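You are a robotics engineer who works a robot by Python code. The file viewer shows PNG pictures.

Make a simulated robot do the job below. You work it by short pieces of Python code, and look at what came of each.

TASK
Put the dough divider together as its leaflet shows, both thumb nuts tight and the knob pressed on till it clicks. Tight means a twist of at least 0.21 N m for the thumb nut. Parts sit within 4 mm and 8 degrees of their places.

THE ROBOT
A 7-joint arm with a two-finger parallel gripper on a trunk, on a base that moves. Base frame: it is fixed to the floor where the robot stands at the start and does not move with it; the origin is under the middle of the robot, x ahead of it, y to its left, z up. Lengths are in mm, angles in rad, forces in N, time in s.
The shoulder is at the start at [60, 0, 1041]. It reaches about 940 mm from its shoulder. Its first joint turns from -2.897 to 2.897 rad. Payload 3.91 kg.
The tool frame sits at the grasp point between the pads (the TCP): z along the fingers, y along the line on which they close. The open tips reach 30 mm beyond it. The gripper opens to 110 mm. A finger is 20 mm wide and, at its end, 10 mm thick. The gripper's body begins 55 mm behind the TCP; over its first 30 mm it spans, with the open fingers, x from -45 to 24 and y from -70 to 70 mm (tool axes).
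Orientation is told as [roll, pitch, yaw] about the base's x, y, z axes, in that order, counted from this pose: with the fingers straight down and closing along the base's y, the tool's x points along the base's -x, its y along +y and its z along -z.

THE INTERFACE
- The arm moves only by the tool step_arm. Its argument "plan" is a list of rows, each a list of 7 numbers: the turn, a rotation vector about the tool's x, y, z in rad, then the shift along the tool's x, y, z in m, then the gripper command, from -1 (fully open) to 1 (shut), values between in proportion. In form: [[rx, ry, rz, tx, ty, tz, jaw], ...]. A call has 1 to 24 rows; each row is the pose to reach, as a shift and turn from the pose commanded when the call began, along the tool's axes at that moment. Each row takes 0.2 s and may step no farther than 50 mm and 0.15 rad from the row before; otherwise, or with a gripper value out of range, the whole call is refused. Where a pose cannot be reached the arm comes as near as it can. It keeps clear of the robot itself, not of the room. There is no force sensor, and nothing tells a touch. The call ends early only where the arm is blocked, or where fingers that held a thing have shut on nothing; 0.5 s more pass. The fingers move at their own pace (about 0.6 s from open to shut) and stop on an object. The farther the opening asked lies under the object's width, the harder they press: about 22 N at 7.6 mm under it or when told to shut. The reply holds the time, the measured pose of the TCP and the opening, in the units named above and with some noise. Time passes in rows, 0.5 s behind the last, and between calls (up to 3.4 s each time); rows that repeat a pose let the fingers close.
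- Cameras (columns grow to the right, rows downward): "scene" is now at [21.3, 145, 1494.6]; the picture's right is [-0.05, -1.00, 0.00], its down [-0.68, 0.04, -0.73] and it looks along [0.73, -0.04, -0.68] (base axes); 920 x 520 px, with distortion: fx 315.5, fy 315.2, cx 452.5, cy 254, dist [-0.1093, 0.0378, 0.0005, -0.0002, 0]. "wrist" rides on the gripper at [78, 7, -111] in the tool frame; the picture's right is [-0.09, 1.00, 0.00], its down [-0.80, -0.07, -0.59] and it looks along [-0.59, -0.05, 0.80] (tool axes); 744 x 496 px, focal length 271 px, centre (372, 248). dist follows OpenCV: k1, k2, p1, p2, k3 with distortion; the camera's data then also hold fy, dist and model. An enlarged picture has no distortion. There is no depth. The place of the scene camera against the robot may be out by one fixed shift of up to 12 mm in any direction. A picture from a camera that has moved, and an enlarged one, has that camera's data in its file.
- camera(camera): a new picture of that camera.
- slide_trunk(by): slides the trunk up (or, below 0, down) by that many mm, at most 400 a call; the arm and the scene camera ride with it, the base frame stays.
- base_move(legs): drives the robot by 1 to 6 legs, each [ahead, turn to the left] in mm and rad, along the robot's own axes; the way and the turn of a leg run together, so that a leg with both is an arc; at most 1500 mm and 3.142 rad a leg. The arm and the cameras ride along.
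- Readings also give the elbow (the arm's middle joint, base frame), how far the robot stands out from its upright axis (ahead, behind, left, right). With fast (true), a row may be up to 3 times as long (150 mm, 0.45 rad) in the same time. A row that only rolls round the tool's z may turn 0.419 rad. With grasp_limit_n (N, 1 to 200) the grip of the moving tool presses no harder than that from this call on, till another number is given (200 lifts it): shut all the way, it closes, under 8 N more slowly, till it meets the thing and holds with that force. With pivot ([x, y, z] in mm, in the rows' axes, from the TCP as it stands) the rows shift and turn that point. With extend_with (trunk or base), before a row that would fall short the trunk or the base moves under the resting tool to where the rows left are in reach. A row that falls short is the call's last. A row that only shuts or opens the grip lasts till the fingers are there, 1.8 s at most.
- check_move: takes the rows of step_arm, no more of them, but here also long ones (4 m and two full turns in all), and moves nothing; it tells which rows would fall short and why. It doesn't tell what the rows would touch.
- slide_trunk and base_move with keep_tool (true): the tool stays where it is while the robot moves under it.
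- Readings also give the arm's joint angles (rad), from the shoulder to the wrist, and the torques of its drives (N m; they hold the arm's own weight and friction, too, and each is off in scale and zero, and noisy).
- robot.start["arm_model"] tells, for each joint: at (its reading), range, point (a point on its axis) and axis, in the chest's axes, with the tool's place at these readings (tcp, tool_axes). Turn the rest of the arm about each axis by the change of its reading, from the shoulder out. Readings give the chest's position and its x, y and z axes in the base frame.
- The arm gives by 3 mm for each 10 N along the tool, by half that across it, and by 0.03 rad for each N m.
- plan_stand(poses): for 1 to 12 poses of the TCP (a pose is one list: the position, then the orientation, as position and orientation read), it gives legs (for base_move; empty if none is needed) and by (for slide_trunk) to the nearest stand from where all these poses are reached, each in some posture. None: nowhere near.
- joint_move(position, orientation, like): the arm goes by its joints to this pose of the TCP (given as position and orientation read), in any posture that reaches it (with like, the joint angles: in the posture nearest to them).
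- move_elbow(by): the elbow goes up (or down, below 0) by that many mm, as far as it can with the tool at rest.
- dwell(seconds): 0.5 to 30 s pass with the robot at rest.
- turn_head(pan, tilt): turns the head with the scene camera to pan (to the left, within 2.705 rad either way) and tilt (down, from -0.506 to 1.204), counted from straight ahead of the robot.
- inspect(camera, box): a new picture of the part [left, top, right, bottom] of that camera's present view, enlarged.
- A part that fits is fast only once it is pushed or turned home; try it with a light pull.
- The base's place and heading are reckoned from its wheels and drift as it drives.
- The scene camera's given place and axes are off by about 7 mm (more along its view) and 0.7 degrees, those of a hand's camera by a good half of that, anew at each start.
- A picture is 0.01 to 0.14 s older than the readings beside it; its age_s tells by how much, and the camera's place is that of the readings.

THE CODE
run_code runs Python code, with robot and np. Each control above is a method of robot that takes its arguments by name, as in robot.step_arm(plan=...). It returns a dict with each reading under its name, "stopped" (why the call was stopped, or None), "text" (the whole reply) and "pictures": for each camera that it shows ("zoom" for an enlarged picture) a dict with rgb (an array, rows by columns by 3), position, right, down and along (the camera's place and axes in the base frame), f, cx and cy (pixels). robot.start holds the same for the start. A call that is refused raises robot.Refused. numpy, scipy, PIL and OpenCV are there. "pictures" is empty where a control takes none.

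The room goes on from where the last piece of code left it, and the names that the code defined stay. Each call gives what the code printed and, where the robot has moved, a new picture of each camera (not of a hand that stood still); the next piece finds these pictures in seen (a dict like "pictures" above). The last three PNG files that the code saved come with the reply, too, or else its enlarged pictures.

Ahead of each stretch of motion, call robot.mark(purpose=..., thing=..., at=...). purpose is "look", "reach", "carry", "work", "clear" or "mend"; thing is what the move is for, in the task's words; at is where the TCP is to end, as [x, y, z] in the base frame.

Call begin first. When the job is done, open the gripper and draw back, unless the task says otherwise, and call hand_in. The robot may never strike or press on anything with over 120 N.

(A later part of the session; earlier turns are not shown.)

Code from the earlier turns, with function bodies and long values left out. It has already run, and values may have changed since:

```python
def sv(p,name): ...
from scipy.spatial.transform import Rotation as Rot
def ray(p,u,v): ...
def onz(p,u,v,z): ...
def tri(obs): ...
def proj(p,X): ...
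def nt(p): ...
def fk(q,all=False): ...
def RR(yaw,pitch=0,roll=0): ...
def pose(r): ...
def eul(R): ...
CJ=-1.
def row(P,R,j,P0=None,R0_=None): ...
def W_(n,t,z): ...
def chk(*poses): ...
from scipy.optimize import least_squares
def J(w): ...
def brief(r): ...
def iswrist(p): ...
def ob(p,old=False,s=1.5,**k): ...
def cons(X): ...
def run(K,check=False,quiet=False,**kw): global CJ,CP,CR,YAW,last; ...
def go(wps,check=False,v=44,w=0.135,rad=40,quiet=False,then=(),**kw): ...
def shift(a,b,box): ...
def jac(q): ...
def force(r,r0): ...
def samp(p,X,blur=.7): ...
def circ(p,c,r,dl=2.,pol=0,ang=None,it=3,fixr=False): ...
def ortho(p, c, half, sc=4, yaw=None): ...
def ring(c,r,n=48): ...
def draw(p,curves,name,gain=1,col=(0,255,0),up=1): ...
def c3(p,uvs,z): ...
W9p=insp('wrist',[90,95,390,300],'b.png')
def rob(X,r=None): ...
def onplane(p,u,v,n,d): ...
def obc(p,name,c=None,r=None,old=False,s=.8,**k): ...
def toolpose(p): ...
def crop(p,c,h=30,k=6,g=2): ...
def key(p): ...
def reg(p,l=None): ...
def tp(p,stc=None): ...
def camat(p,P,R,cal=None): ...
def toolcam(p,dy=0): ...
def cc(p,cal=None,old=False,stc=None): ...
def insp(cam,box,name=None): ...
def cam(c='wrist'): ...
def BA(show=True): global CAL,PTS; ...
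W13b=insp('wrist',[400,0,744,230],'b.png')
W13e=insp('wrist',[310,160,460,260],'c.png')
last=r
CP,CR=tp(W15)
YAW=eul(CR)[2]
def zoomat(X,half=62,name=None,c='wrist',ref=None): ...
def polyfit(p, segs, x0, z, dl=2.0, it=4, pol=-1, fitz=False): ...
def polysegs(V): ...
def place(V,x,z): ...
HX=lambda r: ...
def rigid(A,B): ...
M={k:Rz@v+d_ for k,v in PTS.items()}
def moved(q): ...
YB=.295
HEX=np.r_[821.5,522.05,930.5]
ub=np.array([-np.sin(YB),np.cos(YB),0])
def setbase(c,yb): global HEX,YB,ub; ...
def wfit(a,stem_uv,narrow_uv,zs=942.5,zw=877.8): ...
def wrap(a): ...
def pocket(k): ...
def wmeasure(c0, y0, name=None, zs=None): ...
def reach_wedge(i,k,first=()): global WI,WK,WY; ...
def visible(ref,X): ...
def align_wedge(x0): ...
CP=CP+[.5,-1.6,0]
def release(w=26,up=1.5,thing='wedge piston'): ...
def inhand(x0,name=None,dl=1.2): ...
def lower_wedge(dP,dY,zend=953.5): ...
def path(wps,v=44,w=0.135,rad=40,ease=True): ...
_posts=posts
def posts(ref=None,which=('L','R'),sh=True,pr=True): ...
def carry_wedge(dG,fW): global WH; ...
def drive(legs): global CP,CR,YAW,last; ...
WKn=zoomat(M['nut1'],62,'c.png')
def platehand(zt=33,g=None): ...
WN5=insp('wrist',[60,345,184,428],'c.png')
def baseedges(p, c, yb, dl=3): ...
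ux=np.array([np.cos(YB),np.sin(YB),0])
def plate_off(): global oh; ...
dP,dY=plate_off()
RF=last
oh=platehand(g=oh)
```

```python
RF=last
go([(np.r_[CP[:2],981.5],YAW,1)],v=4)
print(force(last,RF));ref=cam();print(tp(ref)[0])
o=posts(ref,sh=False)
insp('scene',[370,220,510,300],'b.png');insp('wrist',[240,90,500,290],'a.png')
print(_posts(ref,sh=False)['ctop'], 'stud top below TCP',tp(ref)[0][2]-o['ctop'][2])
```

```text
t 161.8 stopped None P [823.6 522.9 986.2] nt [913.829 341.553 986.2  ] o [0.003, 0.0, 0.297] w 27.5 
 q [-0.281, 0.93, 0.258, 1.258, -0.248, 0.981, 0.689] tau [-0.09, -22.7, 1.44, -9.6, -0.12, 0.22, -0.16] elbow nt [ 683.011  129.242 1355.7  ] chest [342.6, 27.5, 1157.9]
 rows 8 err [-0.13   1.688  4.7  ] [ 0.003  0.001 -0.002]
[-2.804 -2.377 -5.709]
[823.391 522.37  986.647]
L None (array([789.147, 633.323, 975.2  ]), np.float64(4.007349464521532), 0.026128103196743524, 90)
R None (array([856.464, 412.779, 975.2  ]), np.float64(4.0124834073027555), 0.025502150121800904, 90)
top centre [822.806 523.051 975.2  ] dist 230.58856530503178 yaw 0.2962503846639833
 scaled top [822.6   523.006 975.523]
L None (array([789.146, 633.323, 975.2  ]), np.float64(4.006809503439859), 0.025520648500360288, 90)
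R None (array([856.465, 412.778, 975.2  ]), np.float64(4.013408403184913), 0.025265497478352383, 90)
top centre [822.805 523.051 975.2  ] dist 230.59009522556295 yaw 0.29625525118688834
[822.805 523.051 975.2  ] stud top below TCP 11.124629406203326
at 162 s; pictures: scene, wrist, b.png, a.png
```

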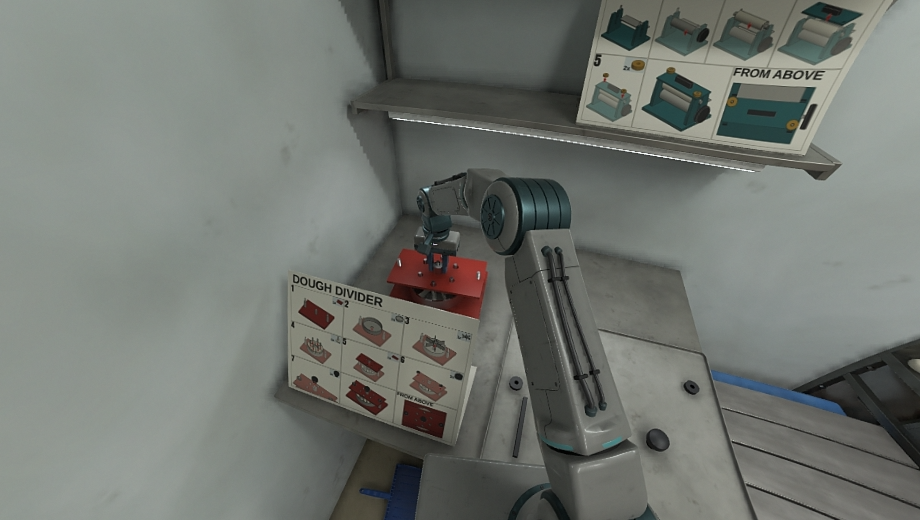

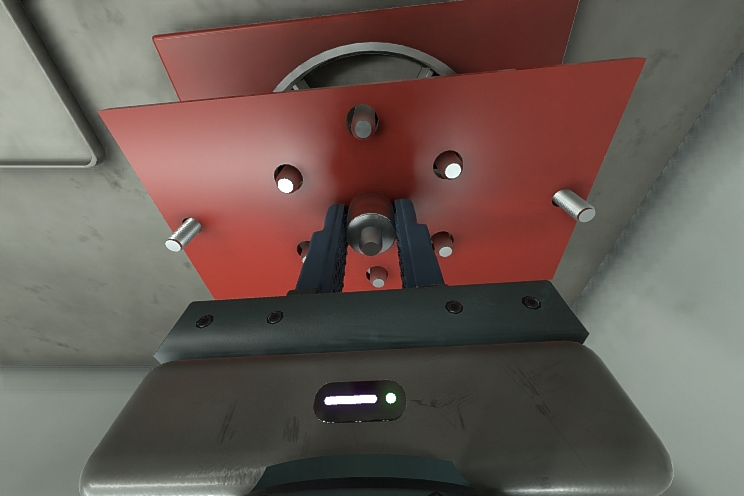

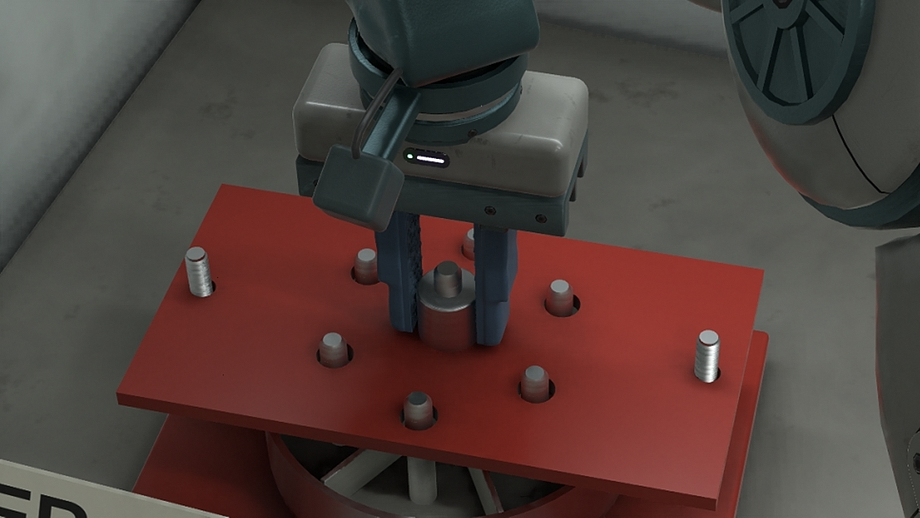

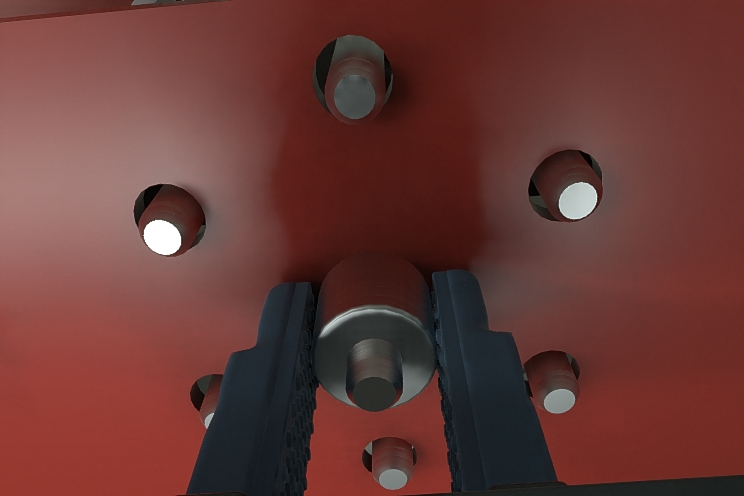

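```python
def height(a,top_uv,bot_uv,z):
    X=onz(a,*top_uv,z);zs=np.linspace(-30,5,351);e=np.linalg.norm(proj(a,X+zs[:,None]*[0,0,1])-bot_uv,axis=1);return zs[e.argmin()],e.min()
print(height(cc(W13b),(392,233),(380,231),884.5),height(cc(W9p),(378,68),(387,65),884.5))
print('nut body',height(cc(WN5),(271,235),(296,187),879.6))
NV=lambda r:r*np.array([[np.cos(a),np.sin(a)] for a in (np.arange(12)+.5)*np.pi/6])
def nutfit(a,c,z,pol=0):
    h=circ(a,np.r_[c[:2],z],5.25,dl=2,pol=1,it=4);best=None
    for y in np.arange(0,np.pi/6,.06):
        f=polyfit(a,polysegs(NV(16)),[h[0][0],h[0][1],y],z,dl=.7,pol=pol,it=3)
        if best is None or f[1]<best[1]: best=f
    print(h,best,best[0][2]%(np.pi/6));return h[0],best[0]
n1=nutfit(cc(WKn),M['nut1'],879.6);draw(cc(WKn),[place(NV(16),n1[1],879.6)],'a.png',2)
n2=nutfit(moved(cc(W13e)),M['nut2'],879.6);draw(moved(cc(W13e)),[place(NV(16),n2[1],879.6)],'b.png',2)
setbase([822.7,522.7],.296)
for s in 'RL':
    p=np.r_[M[s+'top'][:2],990];print(s,chk((p+[0,0,30],RR(1.5)),(p,RR(3.5)),(p,RR(2)),(p,RR(.5)),(p,RR(-1)),(p,RR(-2.1))))
```

```text
(np.float64(-8.0), np.float64(1.5501055119591547)) (np.float64(-6.799999999999997), np.float64(1.9236099387264158))
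nut body (np.float64(-8.0), np.float64(10.022176205145968))
(array([661.628, 209.636, 879.6  ]), np.float64(5.278171649363263), 0.026081457781754747, 90) (array([661.615, 209.618,   0.708,   0.064]), 0.021822153239883568, 60, 60) 0.18447467420711627
(array([ 854.108, -176.585,  879.6  ]), np.float64(5.275997506565191), 0.026983819291338307, 90) (array([ 854.079, -176.602,    0.469,    0.084]), 0.026441443204652193, 60, 60) 0.46923939885280624
R every row is in reach
L would fall short: row 2, 3 (row 2: joint 7 at its end (1 is at the shoulder); short by 2.0 mm and 0.332 rad; another posture of the arm reaches the last pose; with extend_with the robot looks for a place from which the rows are in reach)
at 162 s; pictures: scene, wrist, a.png, b.png
```

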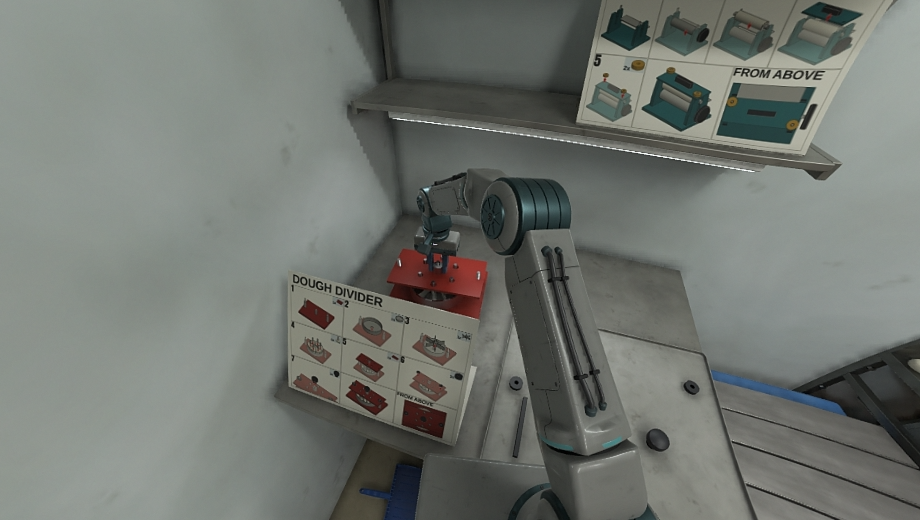

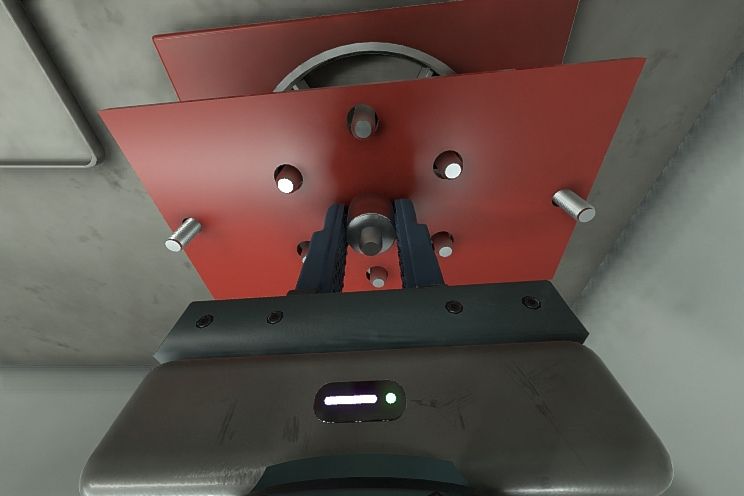

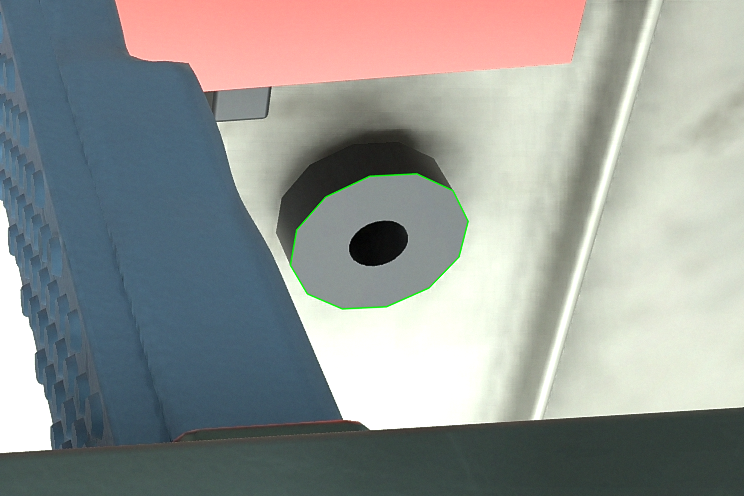

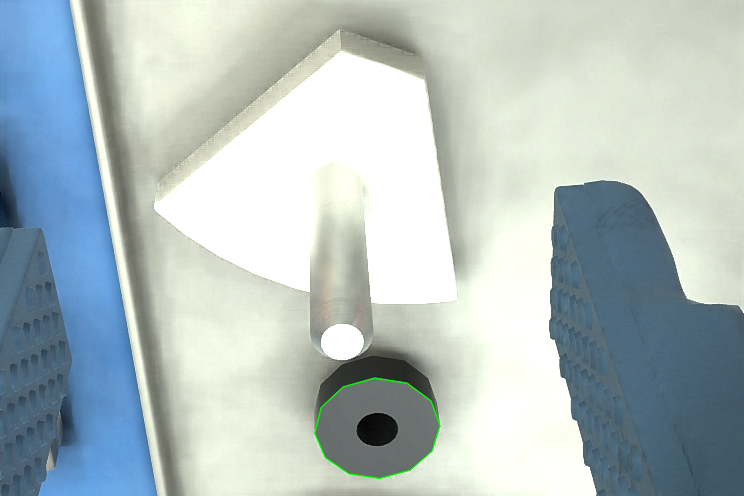

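```python
LM={}
C=cc(ref)['position'];fsc=230/230.59
for k in range(5):
    p=np.r_[pocket(k)[0][:2],963.3];s=circ(cc(zoomat(p,ref=ref)),p,4,dl=1.8,pol=0,it=5);print(k,s)
    if abs(s[1]-4)<.1 and s[2]<.05: LM[k]=C+(s[0]-C)*fsc
LM['L']=o['Ltop'];LM['R']=o['Rtop']
release(46,3,'top plate')
yn=n1[1][2]%(np.pi/6)+2*np.pi/6;GN=np.r_[662.3,209.3,899.5]
robot.mark(purpose='reach',thing='first thumb nut',at=list(GN))
wps=[(np.r_[CP[:2],1045],YAW,J(46)),(W_(840,90,1020),.8,J(46)),(GN+[8,0,55],yn,J(46)),(GN+[0,0,17],yn,J(46))]
go(wps,check=True,v=[30,46,40,14],rad=[15,60,20])
go(wps,v=[30,46,40,14],rad=[15,60,20])
z=zoomat(M['nut1'],80,'a.png');n1=nutfit(cc(z),GN,879.6);P_,R_=tp(z);print(P_-CP,n1[0]-P_,eul(R_))
insp('scene',[370,220,510,300],'b.png')
```

```text
0 (array([872.103, 538.135, 963.3  ]), np.float64(4.0124854819949665), 0.02530764549052522, 90)
1 (array([835.927, 574.086, 963.3  ]), np.float64(4.009989443863333), 0.0014506427628311336, 90)
2 (array([784.658, 558.267, 963.3  ]), np.float64(4.011757226252574), 0.0009646067768156463, 90)
3 (array([774.243, 508.138, 963.3  ]), np.float64(3.998155288899798), 0.013333267831614481, 90)
4 (array([811.363, 472.498, 963.3  ]), np.float64(4.017921992834535), 0.02580840772473203, 90)
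16 every row is in reach
t 166.6 stopped None P [663.  207.4 917.1] nt [691.538  66.018 917.1  ] o [0.0, -0.005, 1.229] w 45.6 
 q [0.035, 0.548, 0.173, 2.48, -0.639, 0.143, -0.073] tau [0.1, -13.27, 0.35, -2.38, 0.02, 0.13, -0.02] elbow nt [ 624.594   11.773 1463.7  ] chest [343.7, 27.4, 1159.0]
 rows 16 err [ 0.7 -1.9  0.6] [ 0.005 -0.002 -0.003]
(array([662.738, 209.11 , 879.6  ]), np.float64(5.284050409439034), 0.025697835205885422, 90) (array([662.745, 209.107,   0.713,   0.007]), 0.014609440473063477, 57, 60) 0.1892655410377999
[ 0.734 -1.816  0.338] [ -0.296   1.626 -37.238] [ 0.    -0.005  1.229]
at 167 s; pictures: scene, wrist, a.png, b.png
```

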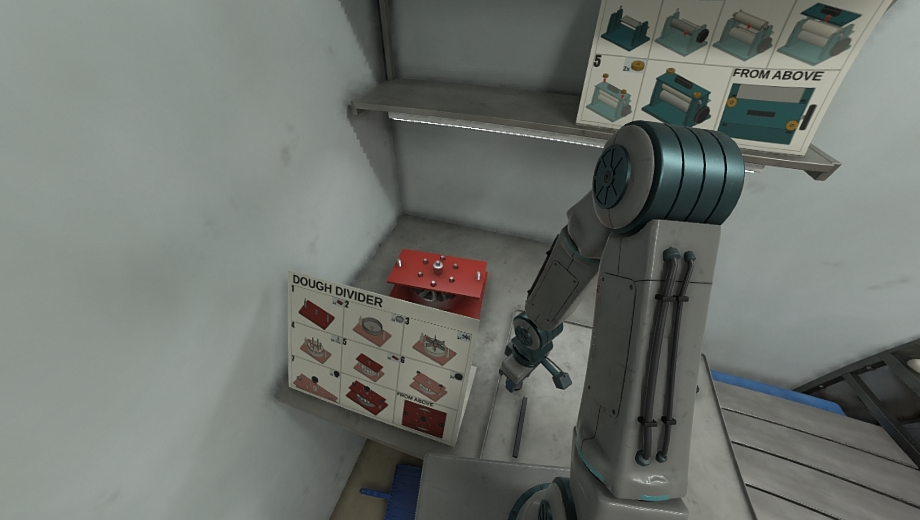

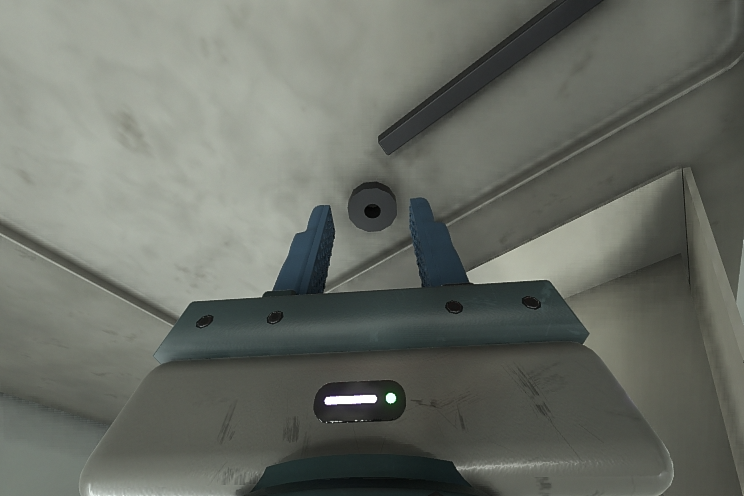

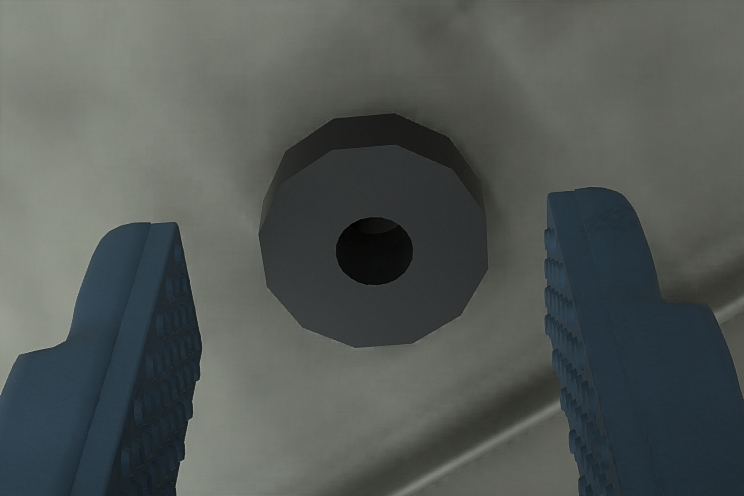

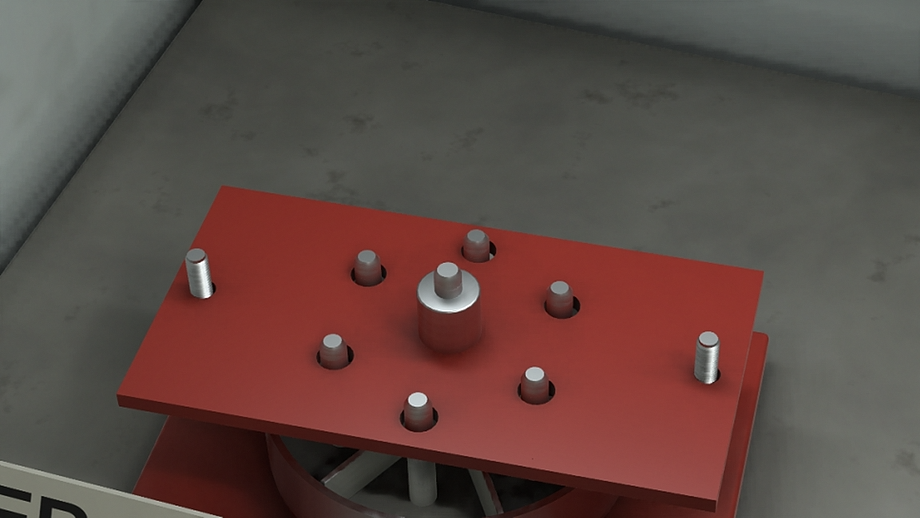

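```python
go([(CP+[-.3,1.2,-17.5],yn+.006,J(44))],v=7,then=[1,1])
def nuthand(zt=19.7,name=None,c=(0,0)):
    z=insp('wrist',[310,185,434,268],name);a=toolcam(z)
    h=circ(a,[c[0],c[1],zt],5.27,dl=2,pol=1,it=4);f=polyfit(a,polysegs(NV(16)),[h[0][0],h[0][1],0],zt,dl=.8,pol=0);print('nut in hand',h,f);return np.r_[f[0][:2],zt]
ZG=tp(cam())[0][2];ZT=ZG-879.6;print(ZG);nh=nuthand(ZT)
y0=YB+np.pi;pS=M['Rtop']-RR(y0)@[nh[0],nh[1],0]
robot.mark(purpose='carry',thing='first thumb nut',at=list(np.r_[pS[:2],1005]))
wps=[(CP+[5,0,50],yn,1),(W_(850,130,1035),2.5,1),(np.r_[pS[:2],1035],y0,1),(np.r_[pS[:2],1015],y0,1)]
go(wps,check=True,v=[30,40,30,7],w=.145,rad=[20,60,12])
go(wps,v=[30,40,30,7],w=.145,rad=[20,60,12])
def landmarks(keys,ref=None,pr=True):
    ref=ref or cam();A=[];B=[];C=cc(ref)['position'];rays=[]
    for k in keys:
        if not visible(ref,LM[k]): continue
        s=circ(cc(zoomat(LM[k],ref=ref)),LM[k],4,dl=1.8,pol=0,it=5)
        if pr: print(k,(s[0]-LM[k])[:2],s[1:])
        if abs(s[1]-4)<.12 and s[2]<.06 and s[3]>60: A.append(LM[k]);B.append(s[0])
    A=np.array(A);B=np.array(B);c0=A.mean(0)
    def tr(x,P): return (P-c0)@Rot.from_rotvec([0,0,x[3]]).as_matrix().T+c0+x[:3]
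    def f(x):
        Q=tr(x,A);Bq=C+(B-C)*((Q[:,2]-C[2])/(B[:,2]-C[2]))[:,None];return np.r_[(Q-Bq)[:,:2].ravel()/.1,x[2]/1.,x[3]/.003]
    s=least_squares(f,np.zeros(4),x_scale=[1,1,1,.01]);print('landmarks',len(A),s.x,'rms',np.sqrt(np.mean(s.fun[:-2]**2))*.1)
    return lambda P: tr(s.x,np.array(P))
nh=nuthand(ZT);ref=cam();trf=landmarks([0,1,2,3,4,'L'],ref);P_,R_=tp(ref);nb=P_+R_@(nh+[0,0,13.6]);print('stud',trf(LM['R']),'nut bottom',nb,'off',trf(LM['R'])-nb,P_-CP)
insp('wrist',[300,150,444,246],'a.png');insp('scene',[430,230,530,290],'b.png')
```

```text
t 169.1 stopped None P [661.2 213.2 899.5] nt [690.975  72.065 899.5  ] o [0.001, -0.002, 1.241] w 29.0 
 q [-0.047, 0.604, 0.096, 2.471, -0.656, 0.084, -0.049] tau [0.47, -13.17, 0.06, -1.87, -0.05, 0.03, -0.05] elbow nt [ 638.02    31.322 1450.2  ] chest [343.7, 27.5, 1159.0]
 rows 7 err [-0.8  2.7  0.5] [0.002 0.    0.003]
899.4337553253815
nut in hand (array([ 1.229,  0.045, 19.834]), np.float64(5.314308474364123), 0.024643699435242805, 90) (array([ 1.209,  0.043, -0.1  ,  0.082]), 0.026613671776626754, 59, 60)
21 every row is in reach
t 173.6 stopped None P [ 854.2  414.3 1016.9] nt [ 921.343  228.975 1016.9  ] o [0.004, 0.007, -2.847] w 29.0 
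 q [0.316, 0.986, 0.976, 1.503, -0.876, 1.126, -2.187] tau [0.36, -19.84, 4.74, -6.56, 0.02, 0.0, 0.01] elbow nt [ 730.118  -37.378 1347.9  ] chest [342.8, 27.8, 1157.5]
 rows 21 err [-0.876  1.911  1.9  ] [-0.002 -0.008 -0.001]
nut in hand (array([ 1.229,  0.036, 19.834]), np.float64(5.312337817974505), 0.025924084068849496, 76) (array([ 1.23 ,  0.04 , -0.098,  0.071]), 0.025128609310025737, 58, 60)
0 [ 0.407 -1.047] (np.float64(3.9952987165727434), 0.023218638529509672, 90)
1 [ 0.468 -1.001] (np.float64(3.9943635716594), 0.02355559361496007, 86)
2 [ 0.425 -0.928] (np.float64(3.998418590060215), 0.02626998067341435, 88)
3 [ 0.277 -0.932] (np.float64(3.9963241163499097), 0.02659513249630674, 88)
4 [ 0.226 -1.032] (np.float64(3.998902365885746), 0.022277598538301246, 90)
L [ 0.476 -0.957] (np.float64(3.988389632829509), 0.026608060979317116, 90)
landmarks 6 [ 0.424 -1.025  0.059 -0.001] rms 0.029070185124141352
stud [856.396 411.924 975.582] nut bottom [856.109 413.905 983.666] off [ 0.287 -1.982 -8.084] [-0.437  1.238  2.089]
at 174 s; pictures: scene, wrist, a.png, b.png
```

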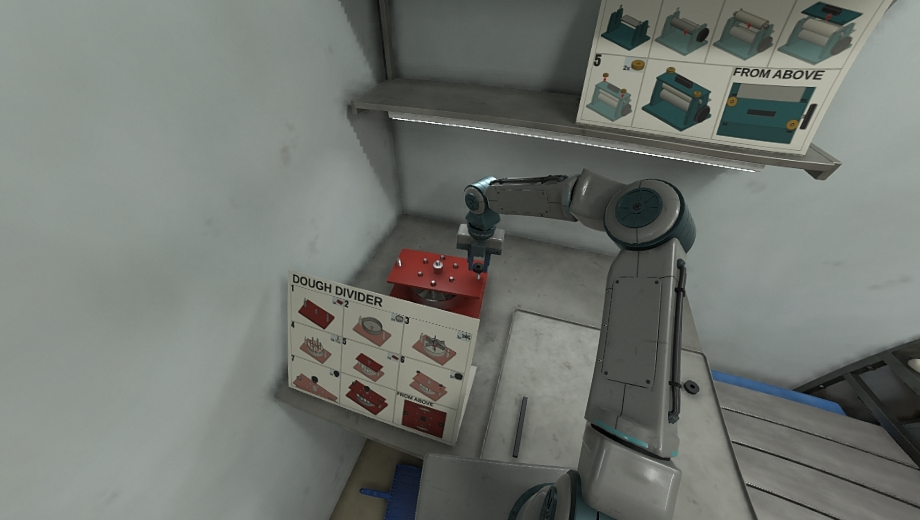

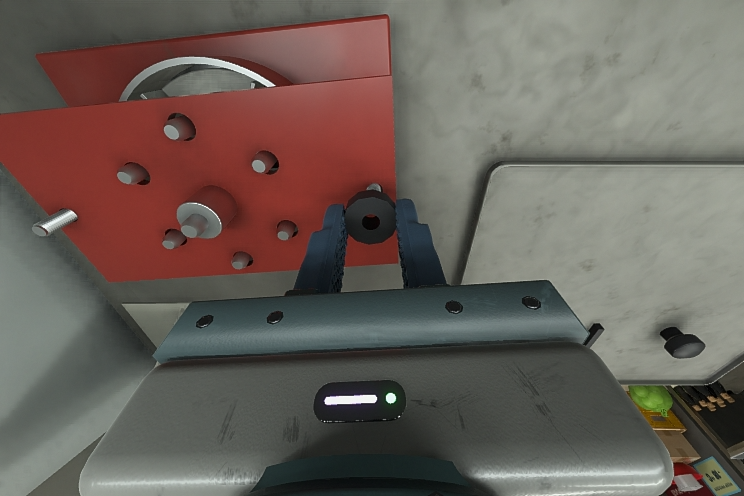

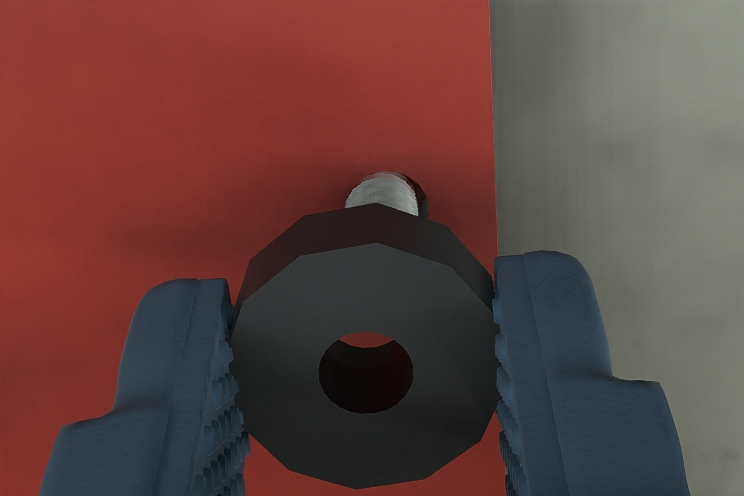

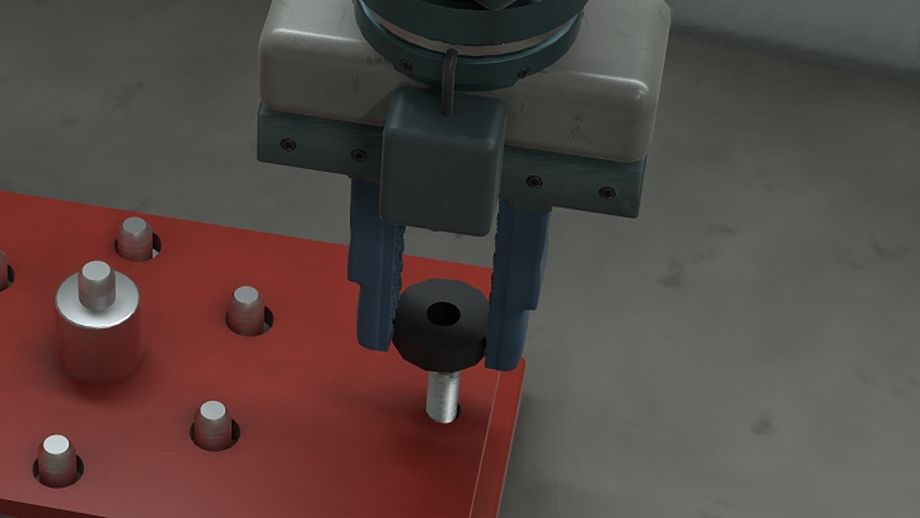

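```python
def nutoff(s,keys=(0,1,2,3,4,'L','R')):
    global nh
    nh=nuthand(ZT,c=nh);ref=cam();trf=landmarks([k for k in keys if k!=s],ref,pr=False);P_,R_=tp(ref);nb=P_+R_@(nh+[0,0,13.6]);o=trf(LM[s])-nb;print('stud',trf(LM[s]),'nut bottom',nb,'off',o,'cmd err',P_-CP);return o
go([(CP+[.2,-1.5,-6],YAW,1)],v=2.2)
o=nutoff('R')
insp('scene',[430,230,530,290],'b.png')
```

```text
t 174.7 stopped None P [ 854.   412.7 1010.7] nt [ 920.817  227.451 1010.7  ] o [0.003, 0.006, -2.846] w 29.0 
 q [0.319, 0.99, 0.969, 1.515, -0.881, 1.112, -2.182] tau [-0.17, -19.55, 4.61, -6.69, -0.1, -0.05, 0.02] elbow nt [ 730.004  -38.887 1345.1  ] chest [342.8, 27.9, 1157.5]
 rows 5 err [-1.276  1.811  1.7  ] [-0.001 -0.007 -0.   ]
nut in hand (array([ 1.226,  0.038, 19.834]), np.float64(5.311263860524288), 0.025591284676479198, 77) (array([ 1.234,  0.04 , -0.1  ,  0.075]), 0.02310771940637235, 58, 60)
landmarks 6 [ 0.105 -0.326 -0.038  0.001] rms 0.028515493445219184
stud [856.357 412.716 975.485] nut bottom [855.313 412.003 977.457] off [ 1.043  0.713 -1.972] cmd err [-1.396  0.822  1.882]
at 175 s; pictures: scene, wrist, b.png
```

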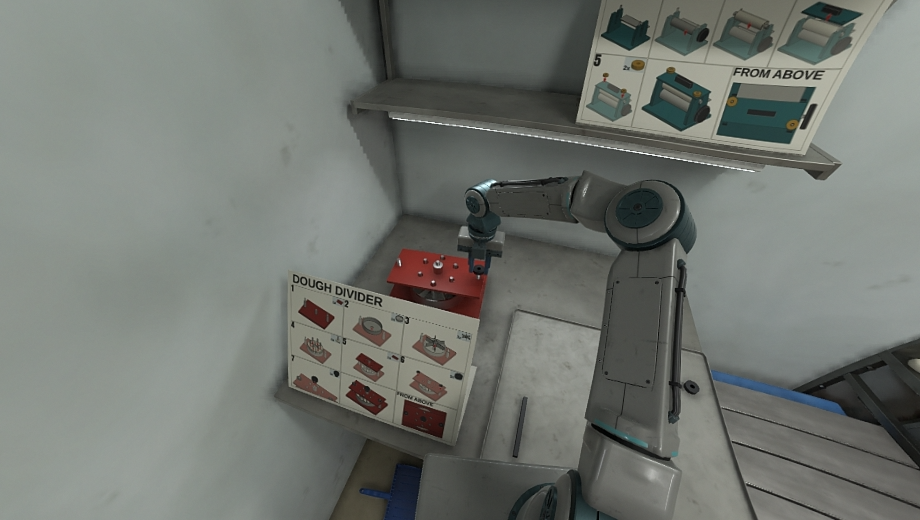

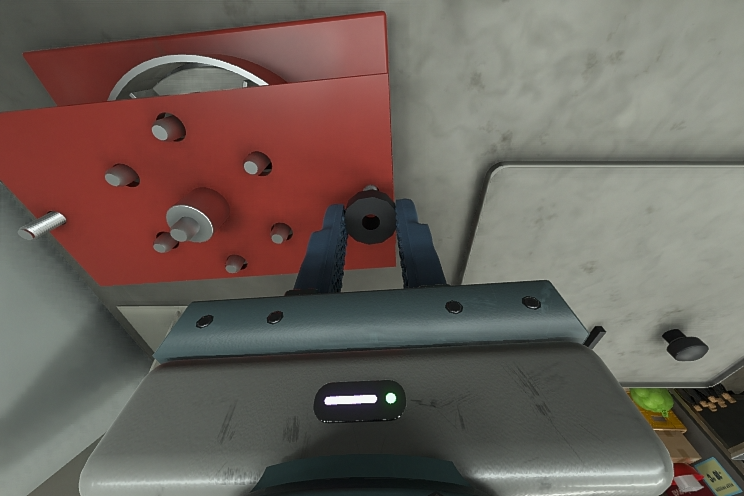

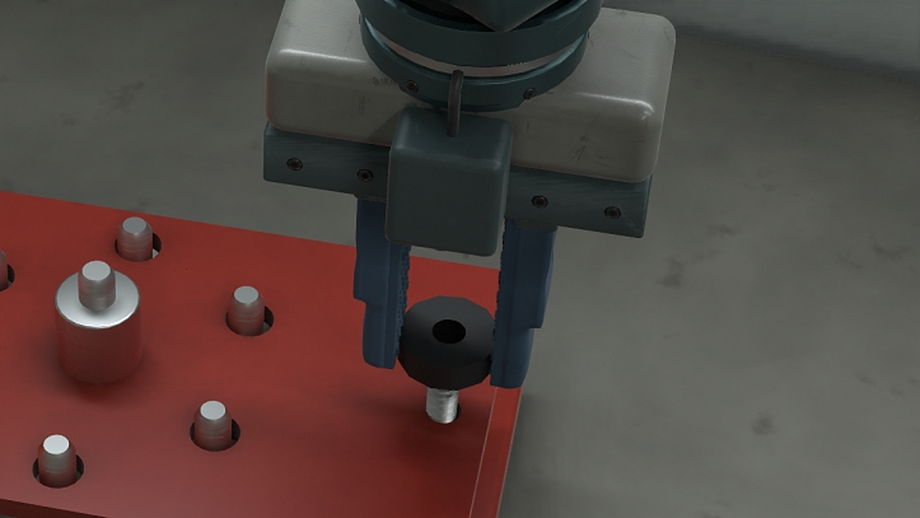

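```python
RF=last;c=CP+[.75,.45,0]
go([(c-[0,0,1],YAW,1),(c-[0,0,8],YAW,1)],v=[.7,2],rad=.3)
o=nutoff('R');print(force(last,RF))
insp('wrist',[300,150,444,246],'a.png');insp('scene',[430,230,530,290],'b.png')
```

```text
t 176.2 stopped None P [ 854.2  412.9 1001.5] nt [ 921.054  227.605 1001.5  ] o [0.004, 0.004, -2.846] w 29.0 
 q [0.309, 1.004, 0.958, 1.506, -0.888, 1.105, -2.18] tau [-0.04, -19.95, 5.05, -7.45, -0.16, -0.73, -0.01] elbow nt [ 730.737  -36.384 1342.4  ] chest [342.7, 27.7, 1157.5]
 rows 7 err [-1.826  1.561  0.5  ] [-0.003 -0.005 -0.   ]
nut in hand (array([ 1.157,  0.018, 19.834]), np.float64(5.256420828355933), 0.03288807828722362, 83) (array([ 1.236,  0.042, -0.1  ,  0.073]), 0.024330055900273293, 59, 60)
landmarks 5 [-0.27  -0.787 -0.407 -0.001] rms 0.01044263476308132
stud [855.835 412.205 975.115] nut bottom [856.159 412.88  968.532] off [-0.324 -0.676  6.584] cmd err [-1.247  1.311  0.959]
[1.747 1.585 0.274]
at 176 s; pictures: scene, wrist, a.png, b.png
```

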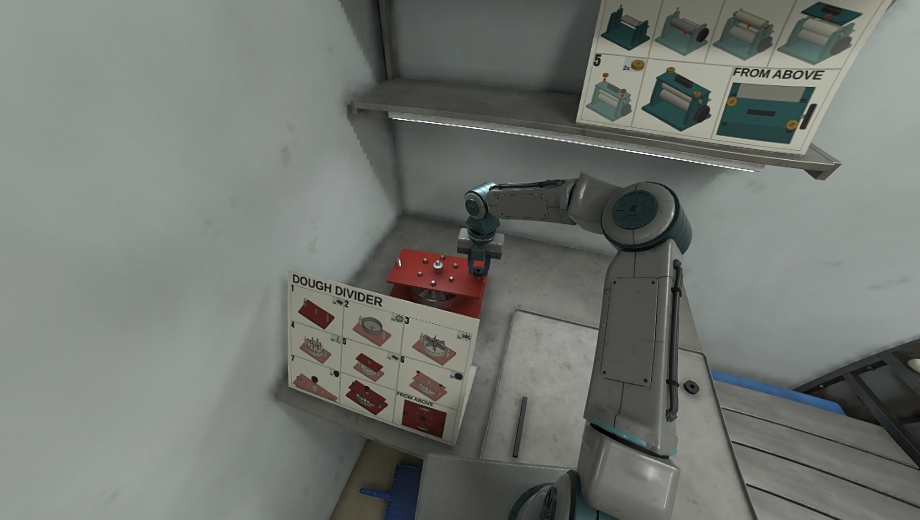

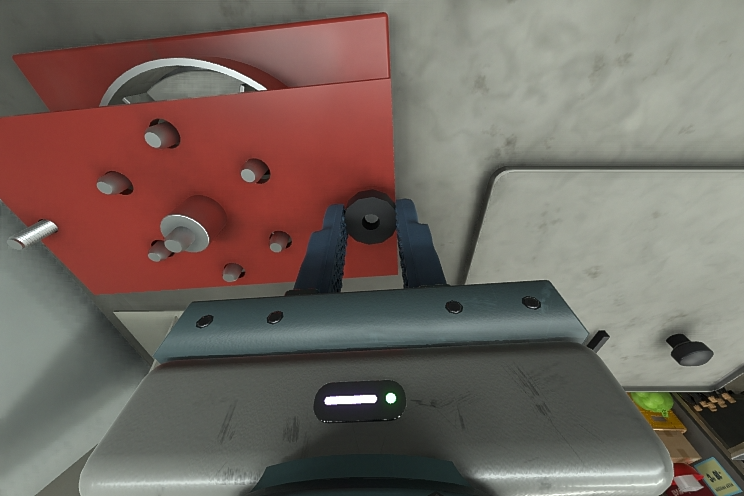

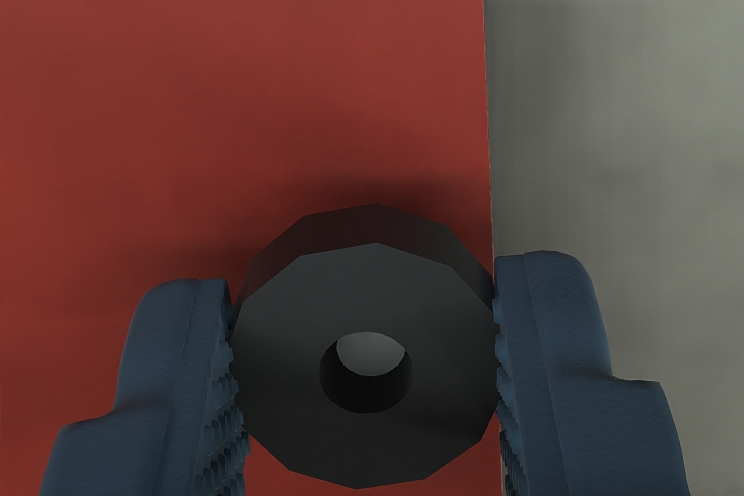

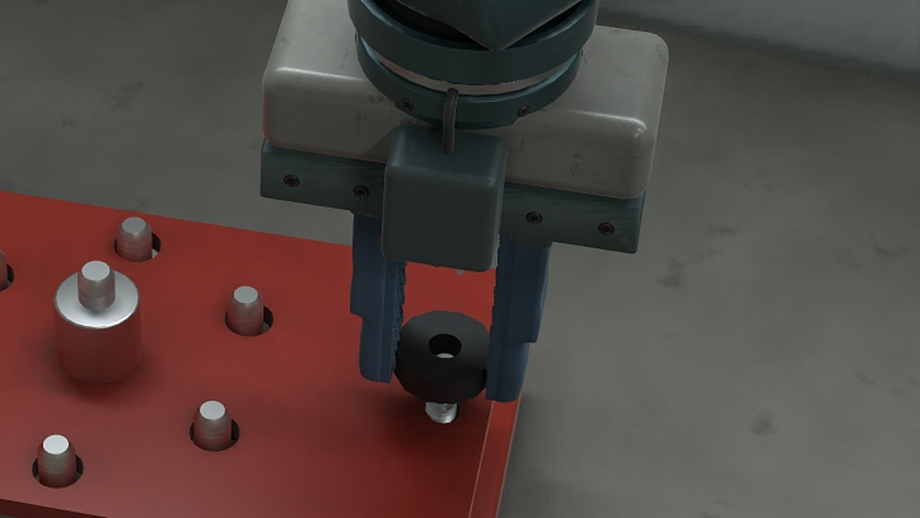

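```python
RF=last
go([(CP+[-.2,-.4,-13],YAW,1)],v=3)
o=nutoff('R');print(force(last,RF))
insp('wrist',[300,150,444,246],'a.png');insp('scene',[430,230,530,290],'b.png')
```

```text
t 177.6 stopped None P [854.6 411.9 993. ] nt [921.239 226.544 993.   ] o [0.001, 0.006, -2.846] w 29.0 
 q [0.307, 1.016, 0.948, 1.513, -0.899, 1.086, -2.176] tau [-0.15, -17.15, 3.33, -6.56, -0.36, -0.78, -0.03] elbow nt [ 735.29   -36.118 1337.9  ] chest [343.4, 27.1, 1156.8]
 rows 6 err [-1.226  0.961  5.   ] [ 0.001 -0.006 -0.   ]
nut in hand (array([ 0.086, -0.085, 19.834]), np.float64(4.579240538087912), 0.1789637614057824, 78) (array([ 1.244,  0.054, -0.103,  0.064]), 0.024253400810817116, 60, 60)
landmarks 5 [ 0.421 -0.552  0.357 -0.001] rms 0.021977503807222885
stud [856.468 412.42  975.879] nut bottom [856.399 412.462 959.77 ] off [ 0.07  -0.042 16.109] cmd err [-0.848  1.174  5.195]
[ 0.849  0.561 -6.116]
at 178 s; pictures: scene, wrist, a.png, b.png
```

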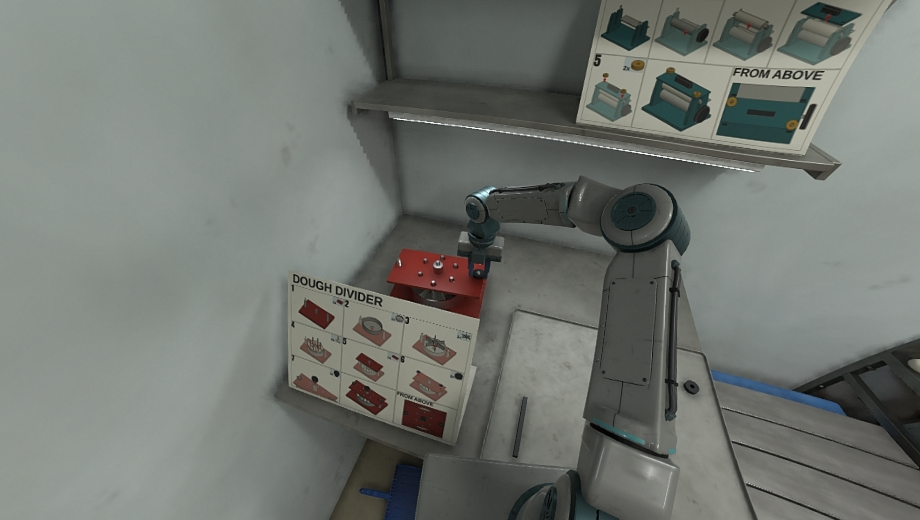

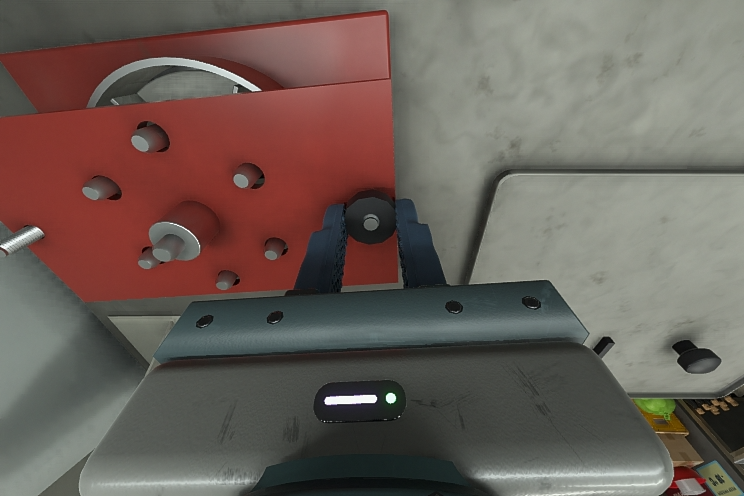

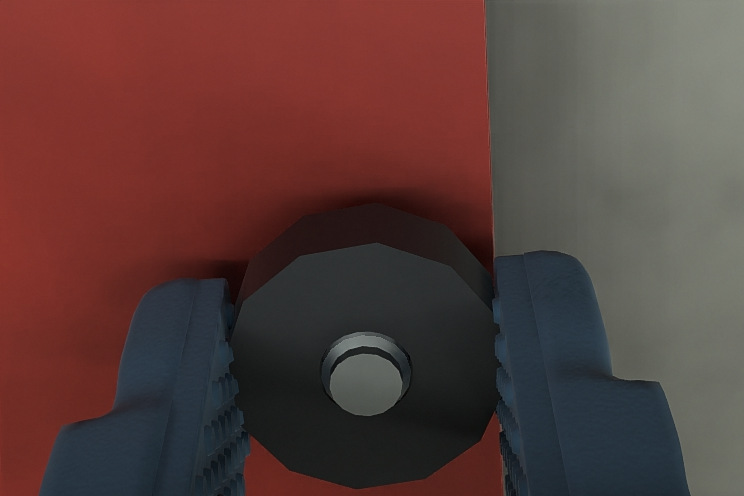

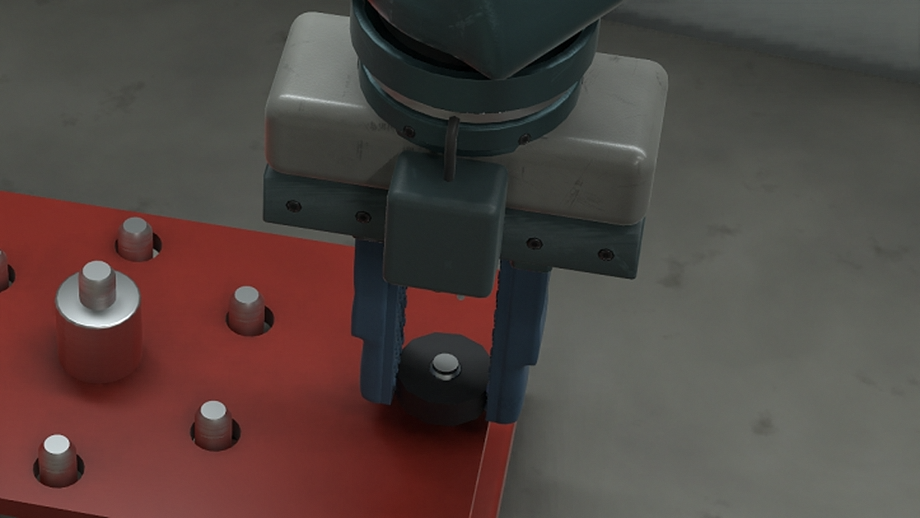

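```python
def studz(name=None):
    # stud top in the tool frame, and the nut's outline
    z=insp('wrist',[310,185,434,268],name);a=toolcam(z);best=None
    for y in (-.2,-.1,0,.1,.2):
        f=polyfit(a,polysegs(NV(16)),[nh[0],nh[1],y],ZT,dl=1.2,pol=0)
        if best is None or f[1]<best[1]: best=f
    f=best;zs=tp(z)[0][2]-975.6;s=circ(a,[f[0][0],f[0][1],zs],4,dl=.8,pol=-1,it=4);C=a['position']
    k=(f[0][0]-C[0])/(s[0][0]-C[0]);zt=C[2]+(zs-C[2])*k
    print('nut',f,'stud',s,'stud over nut top %.2f'%(ZT-zt),'tcp z',tp(z)[0][2]);return ZT-zt,f[0]
def spin(ang,dz=0,jaw=None,step=.4,ecc=None,then=(),first=(),quiet=False):
    # ang>0: clockwise from above
    j=CJ if jaw is None else jaw;n=int(np.ceil(abs(ang)/step));e=np.zeros(3) if ecc is None else np.r_[ecc[:2],0];c=CP+CR@e
    K=[np.r_[CP,YAW,0,0,x] for x in first]+[np.r_[c-RR(YAW-ang*s)@e+[0,0,dz*s],YAW-ang*s,0,0,j] for s in np.arange(1,n+1)/n]
    K+=[np.r_[K[-1][:6],x] for x in then]
    return run(np.array(K),quiet=quiet)
studz()
robot.mark(purpose='work',thing='first thumb nut: screw it down',at=list(np.r_[M['Rtop'][:2],987]))
try: spin(np.pi,0,ecc=nh,step=.32)
except robot.Refused as e:
    print(e);spin(np.pi,step=.32)
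studz('a.png');print(force(last,RF))
```

```text
nut (array([ 1.246,  0.045, -0.102,  0.06 ]), 0.023095326693817246, 60, 60) stud (array([ 1.084,  0.034, 17.595]), np.float64(4.023909689549959), 0.02604562819421319, 90) stud over nut top 2.50 tcp z 993.1953347022338
t 180.0 stopped None P [857.6 413.1 992.9] nt [924.422 227.099 992.9  ] o [-0.002, -0.004, 0.3] w 29.0 
 q [-0.072, 0.81, 0.288, 1.501, -0.274, 0.869, 0.562] tau [-0.99, -18.65, 1.53, -7.2, 0.2, -0.44, 0.01] elbow nt [ 682.325   57.231 1392.9  ] chest [343.3, 28.4, 1157.6]
 rows 10 err [-0.638  1.539  4.9  ] [-0.001 -0.004  0.004]
nut (array([1.231, 0.033, 0.415, 0.024]), 0.014972737484986216, 57, 60) stud (array([ 1.112,  0.003, 16.709]), np.float64(4.003730254048444), 0.025200789258468248, 90) stud over nut top 3.32 tcp z 992.3088849070529
[ 1.5   -1.102 -2.846]
at 180 s; pictures: scene, wrist, a.png
```

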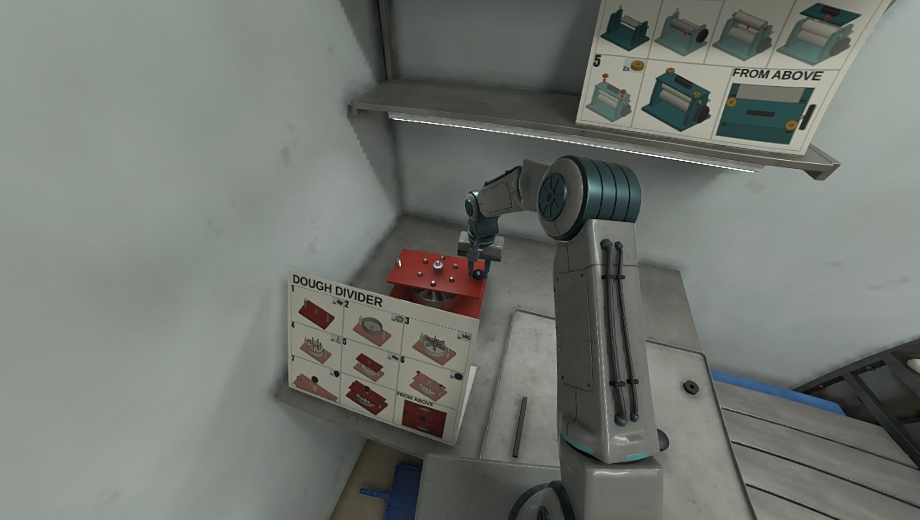

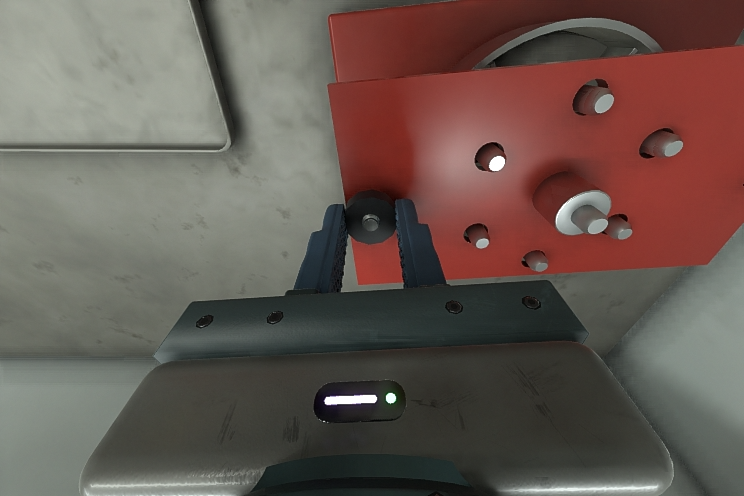

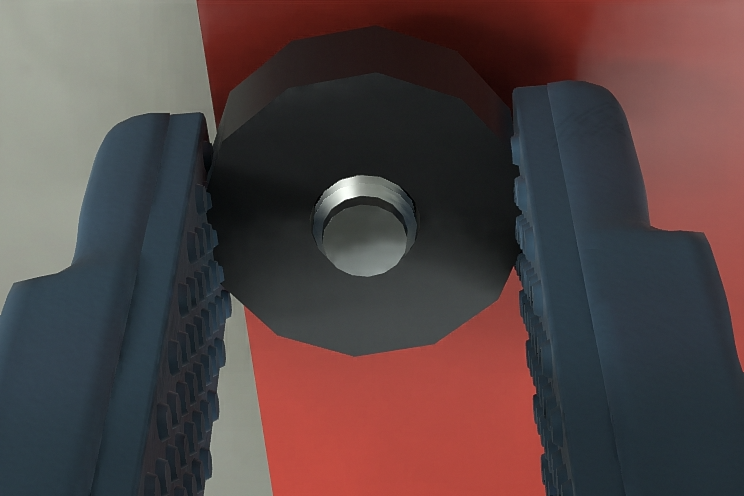

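```python
spin(2.1,0.5,ecc=nh,step=.36)
studz();print(force(last,RF))
```

```text
t 181.7 stopped None P [854.9 410.2 992.1] nt [921.181 224.819 992.1  ] o [-0.001, -0.005, -1.806] w 29.0 
 q [-0.403, 0.799, -0.222, 1.506, 0.206, 0.862, 2.328] tau [-0.64, -19.79, -1.14, -10.57, 0.32, -1.07, 0.01] elbow nt [ 650.225  131.766 1396.5  ] chest [342.3, 26.0, 1158.0]
 rows 6 err [-1.791  0.148  3.6  ] [-0.005  0.002 -0.002]
nut (array([1.241, 0.057, 0.411, 0.025]), 0.01596440750177119, 60, 60) stud (array([ 0.92 , -0.001, 16.517]), np.float64(4.027037951973116), 0.025302586345919753, 90) stud over nut top 3.83 tcp z 992.1171433583131
[ 8.179  0.923 -0.803]
at 182 s; pictures: scene, wrist, 503_zoom.png
```

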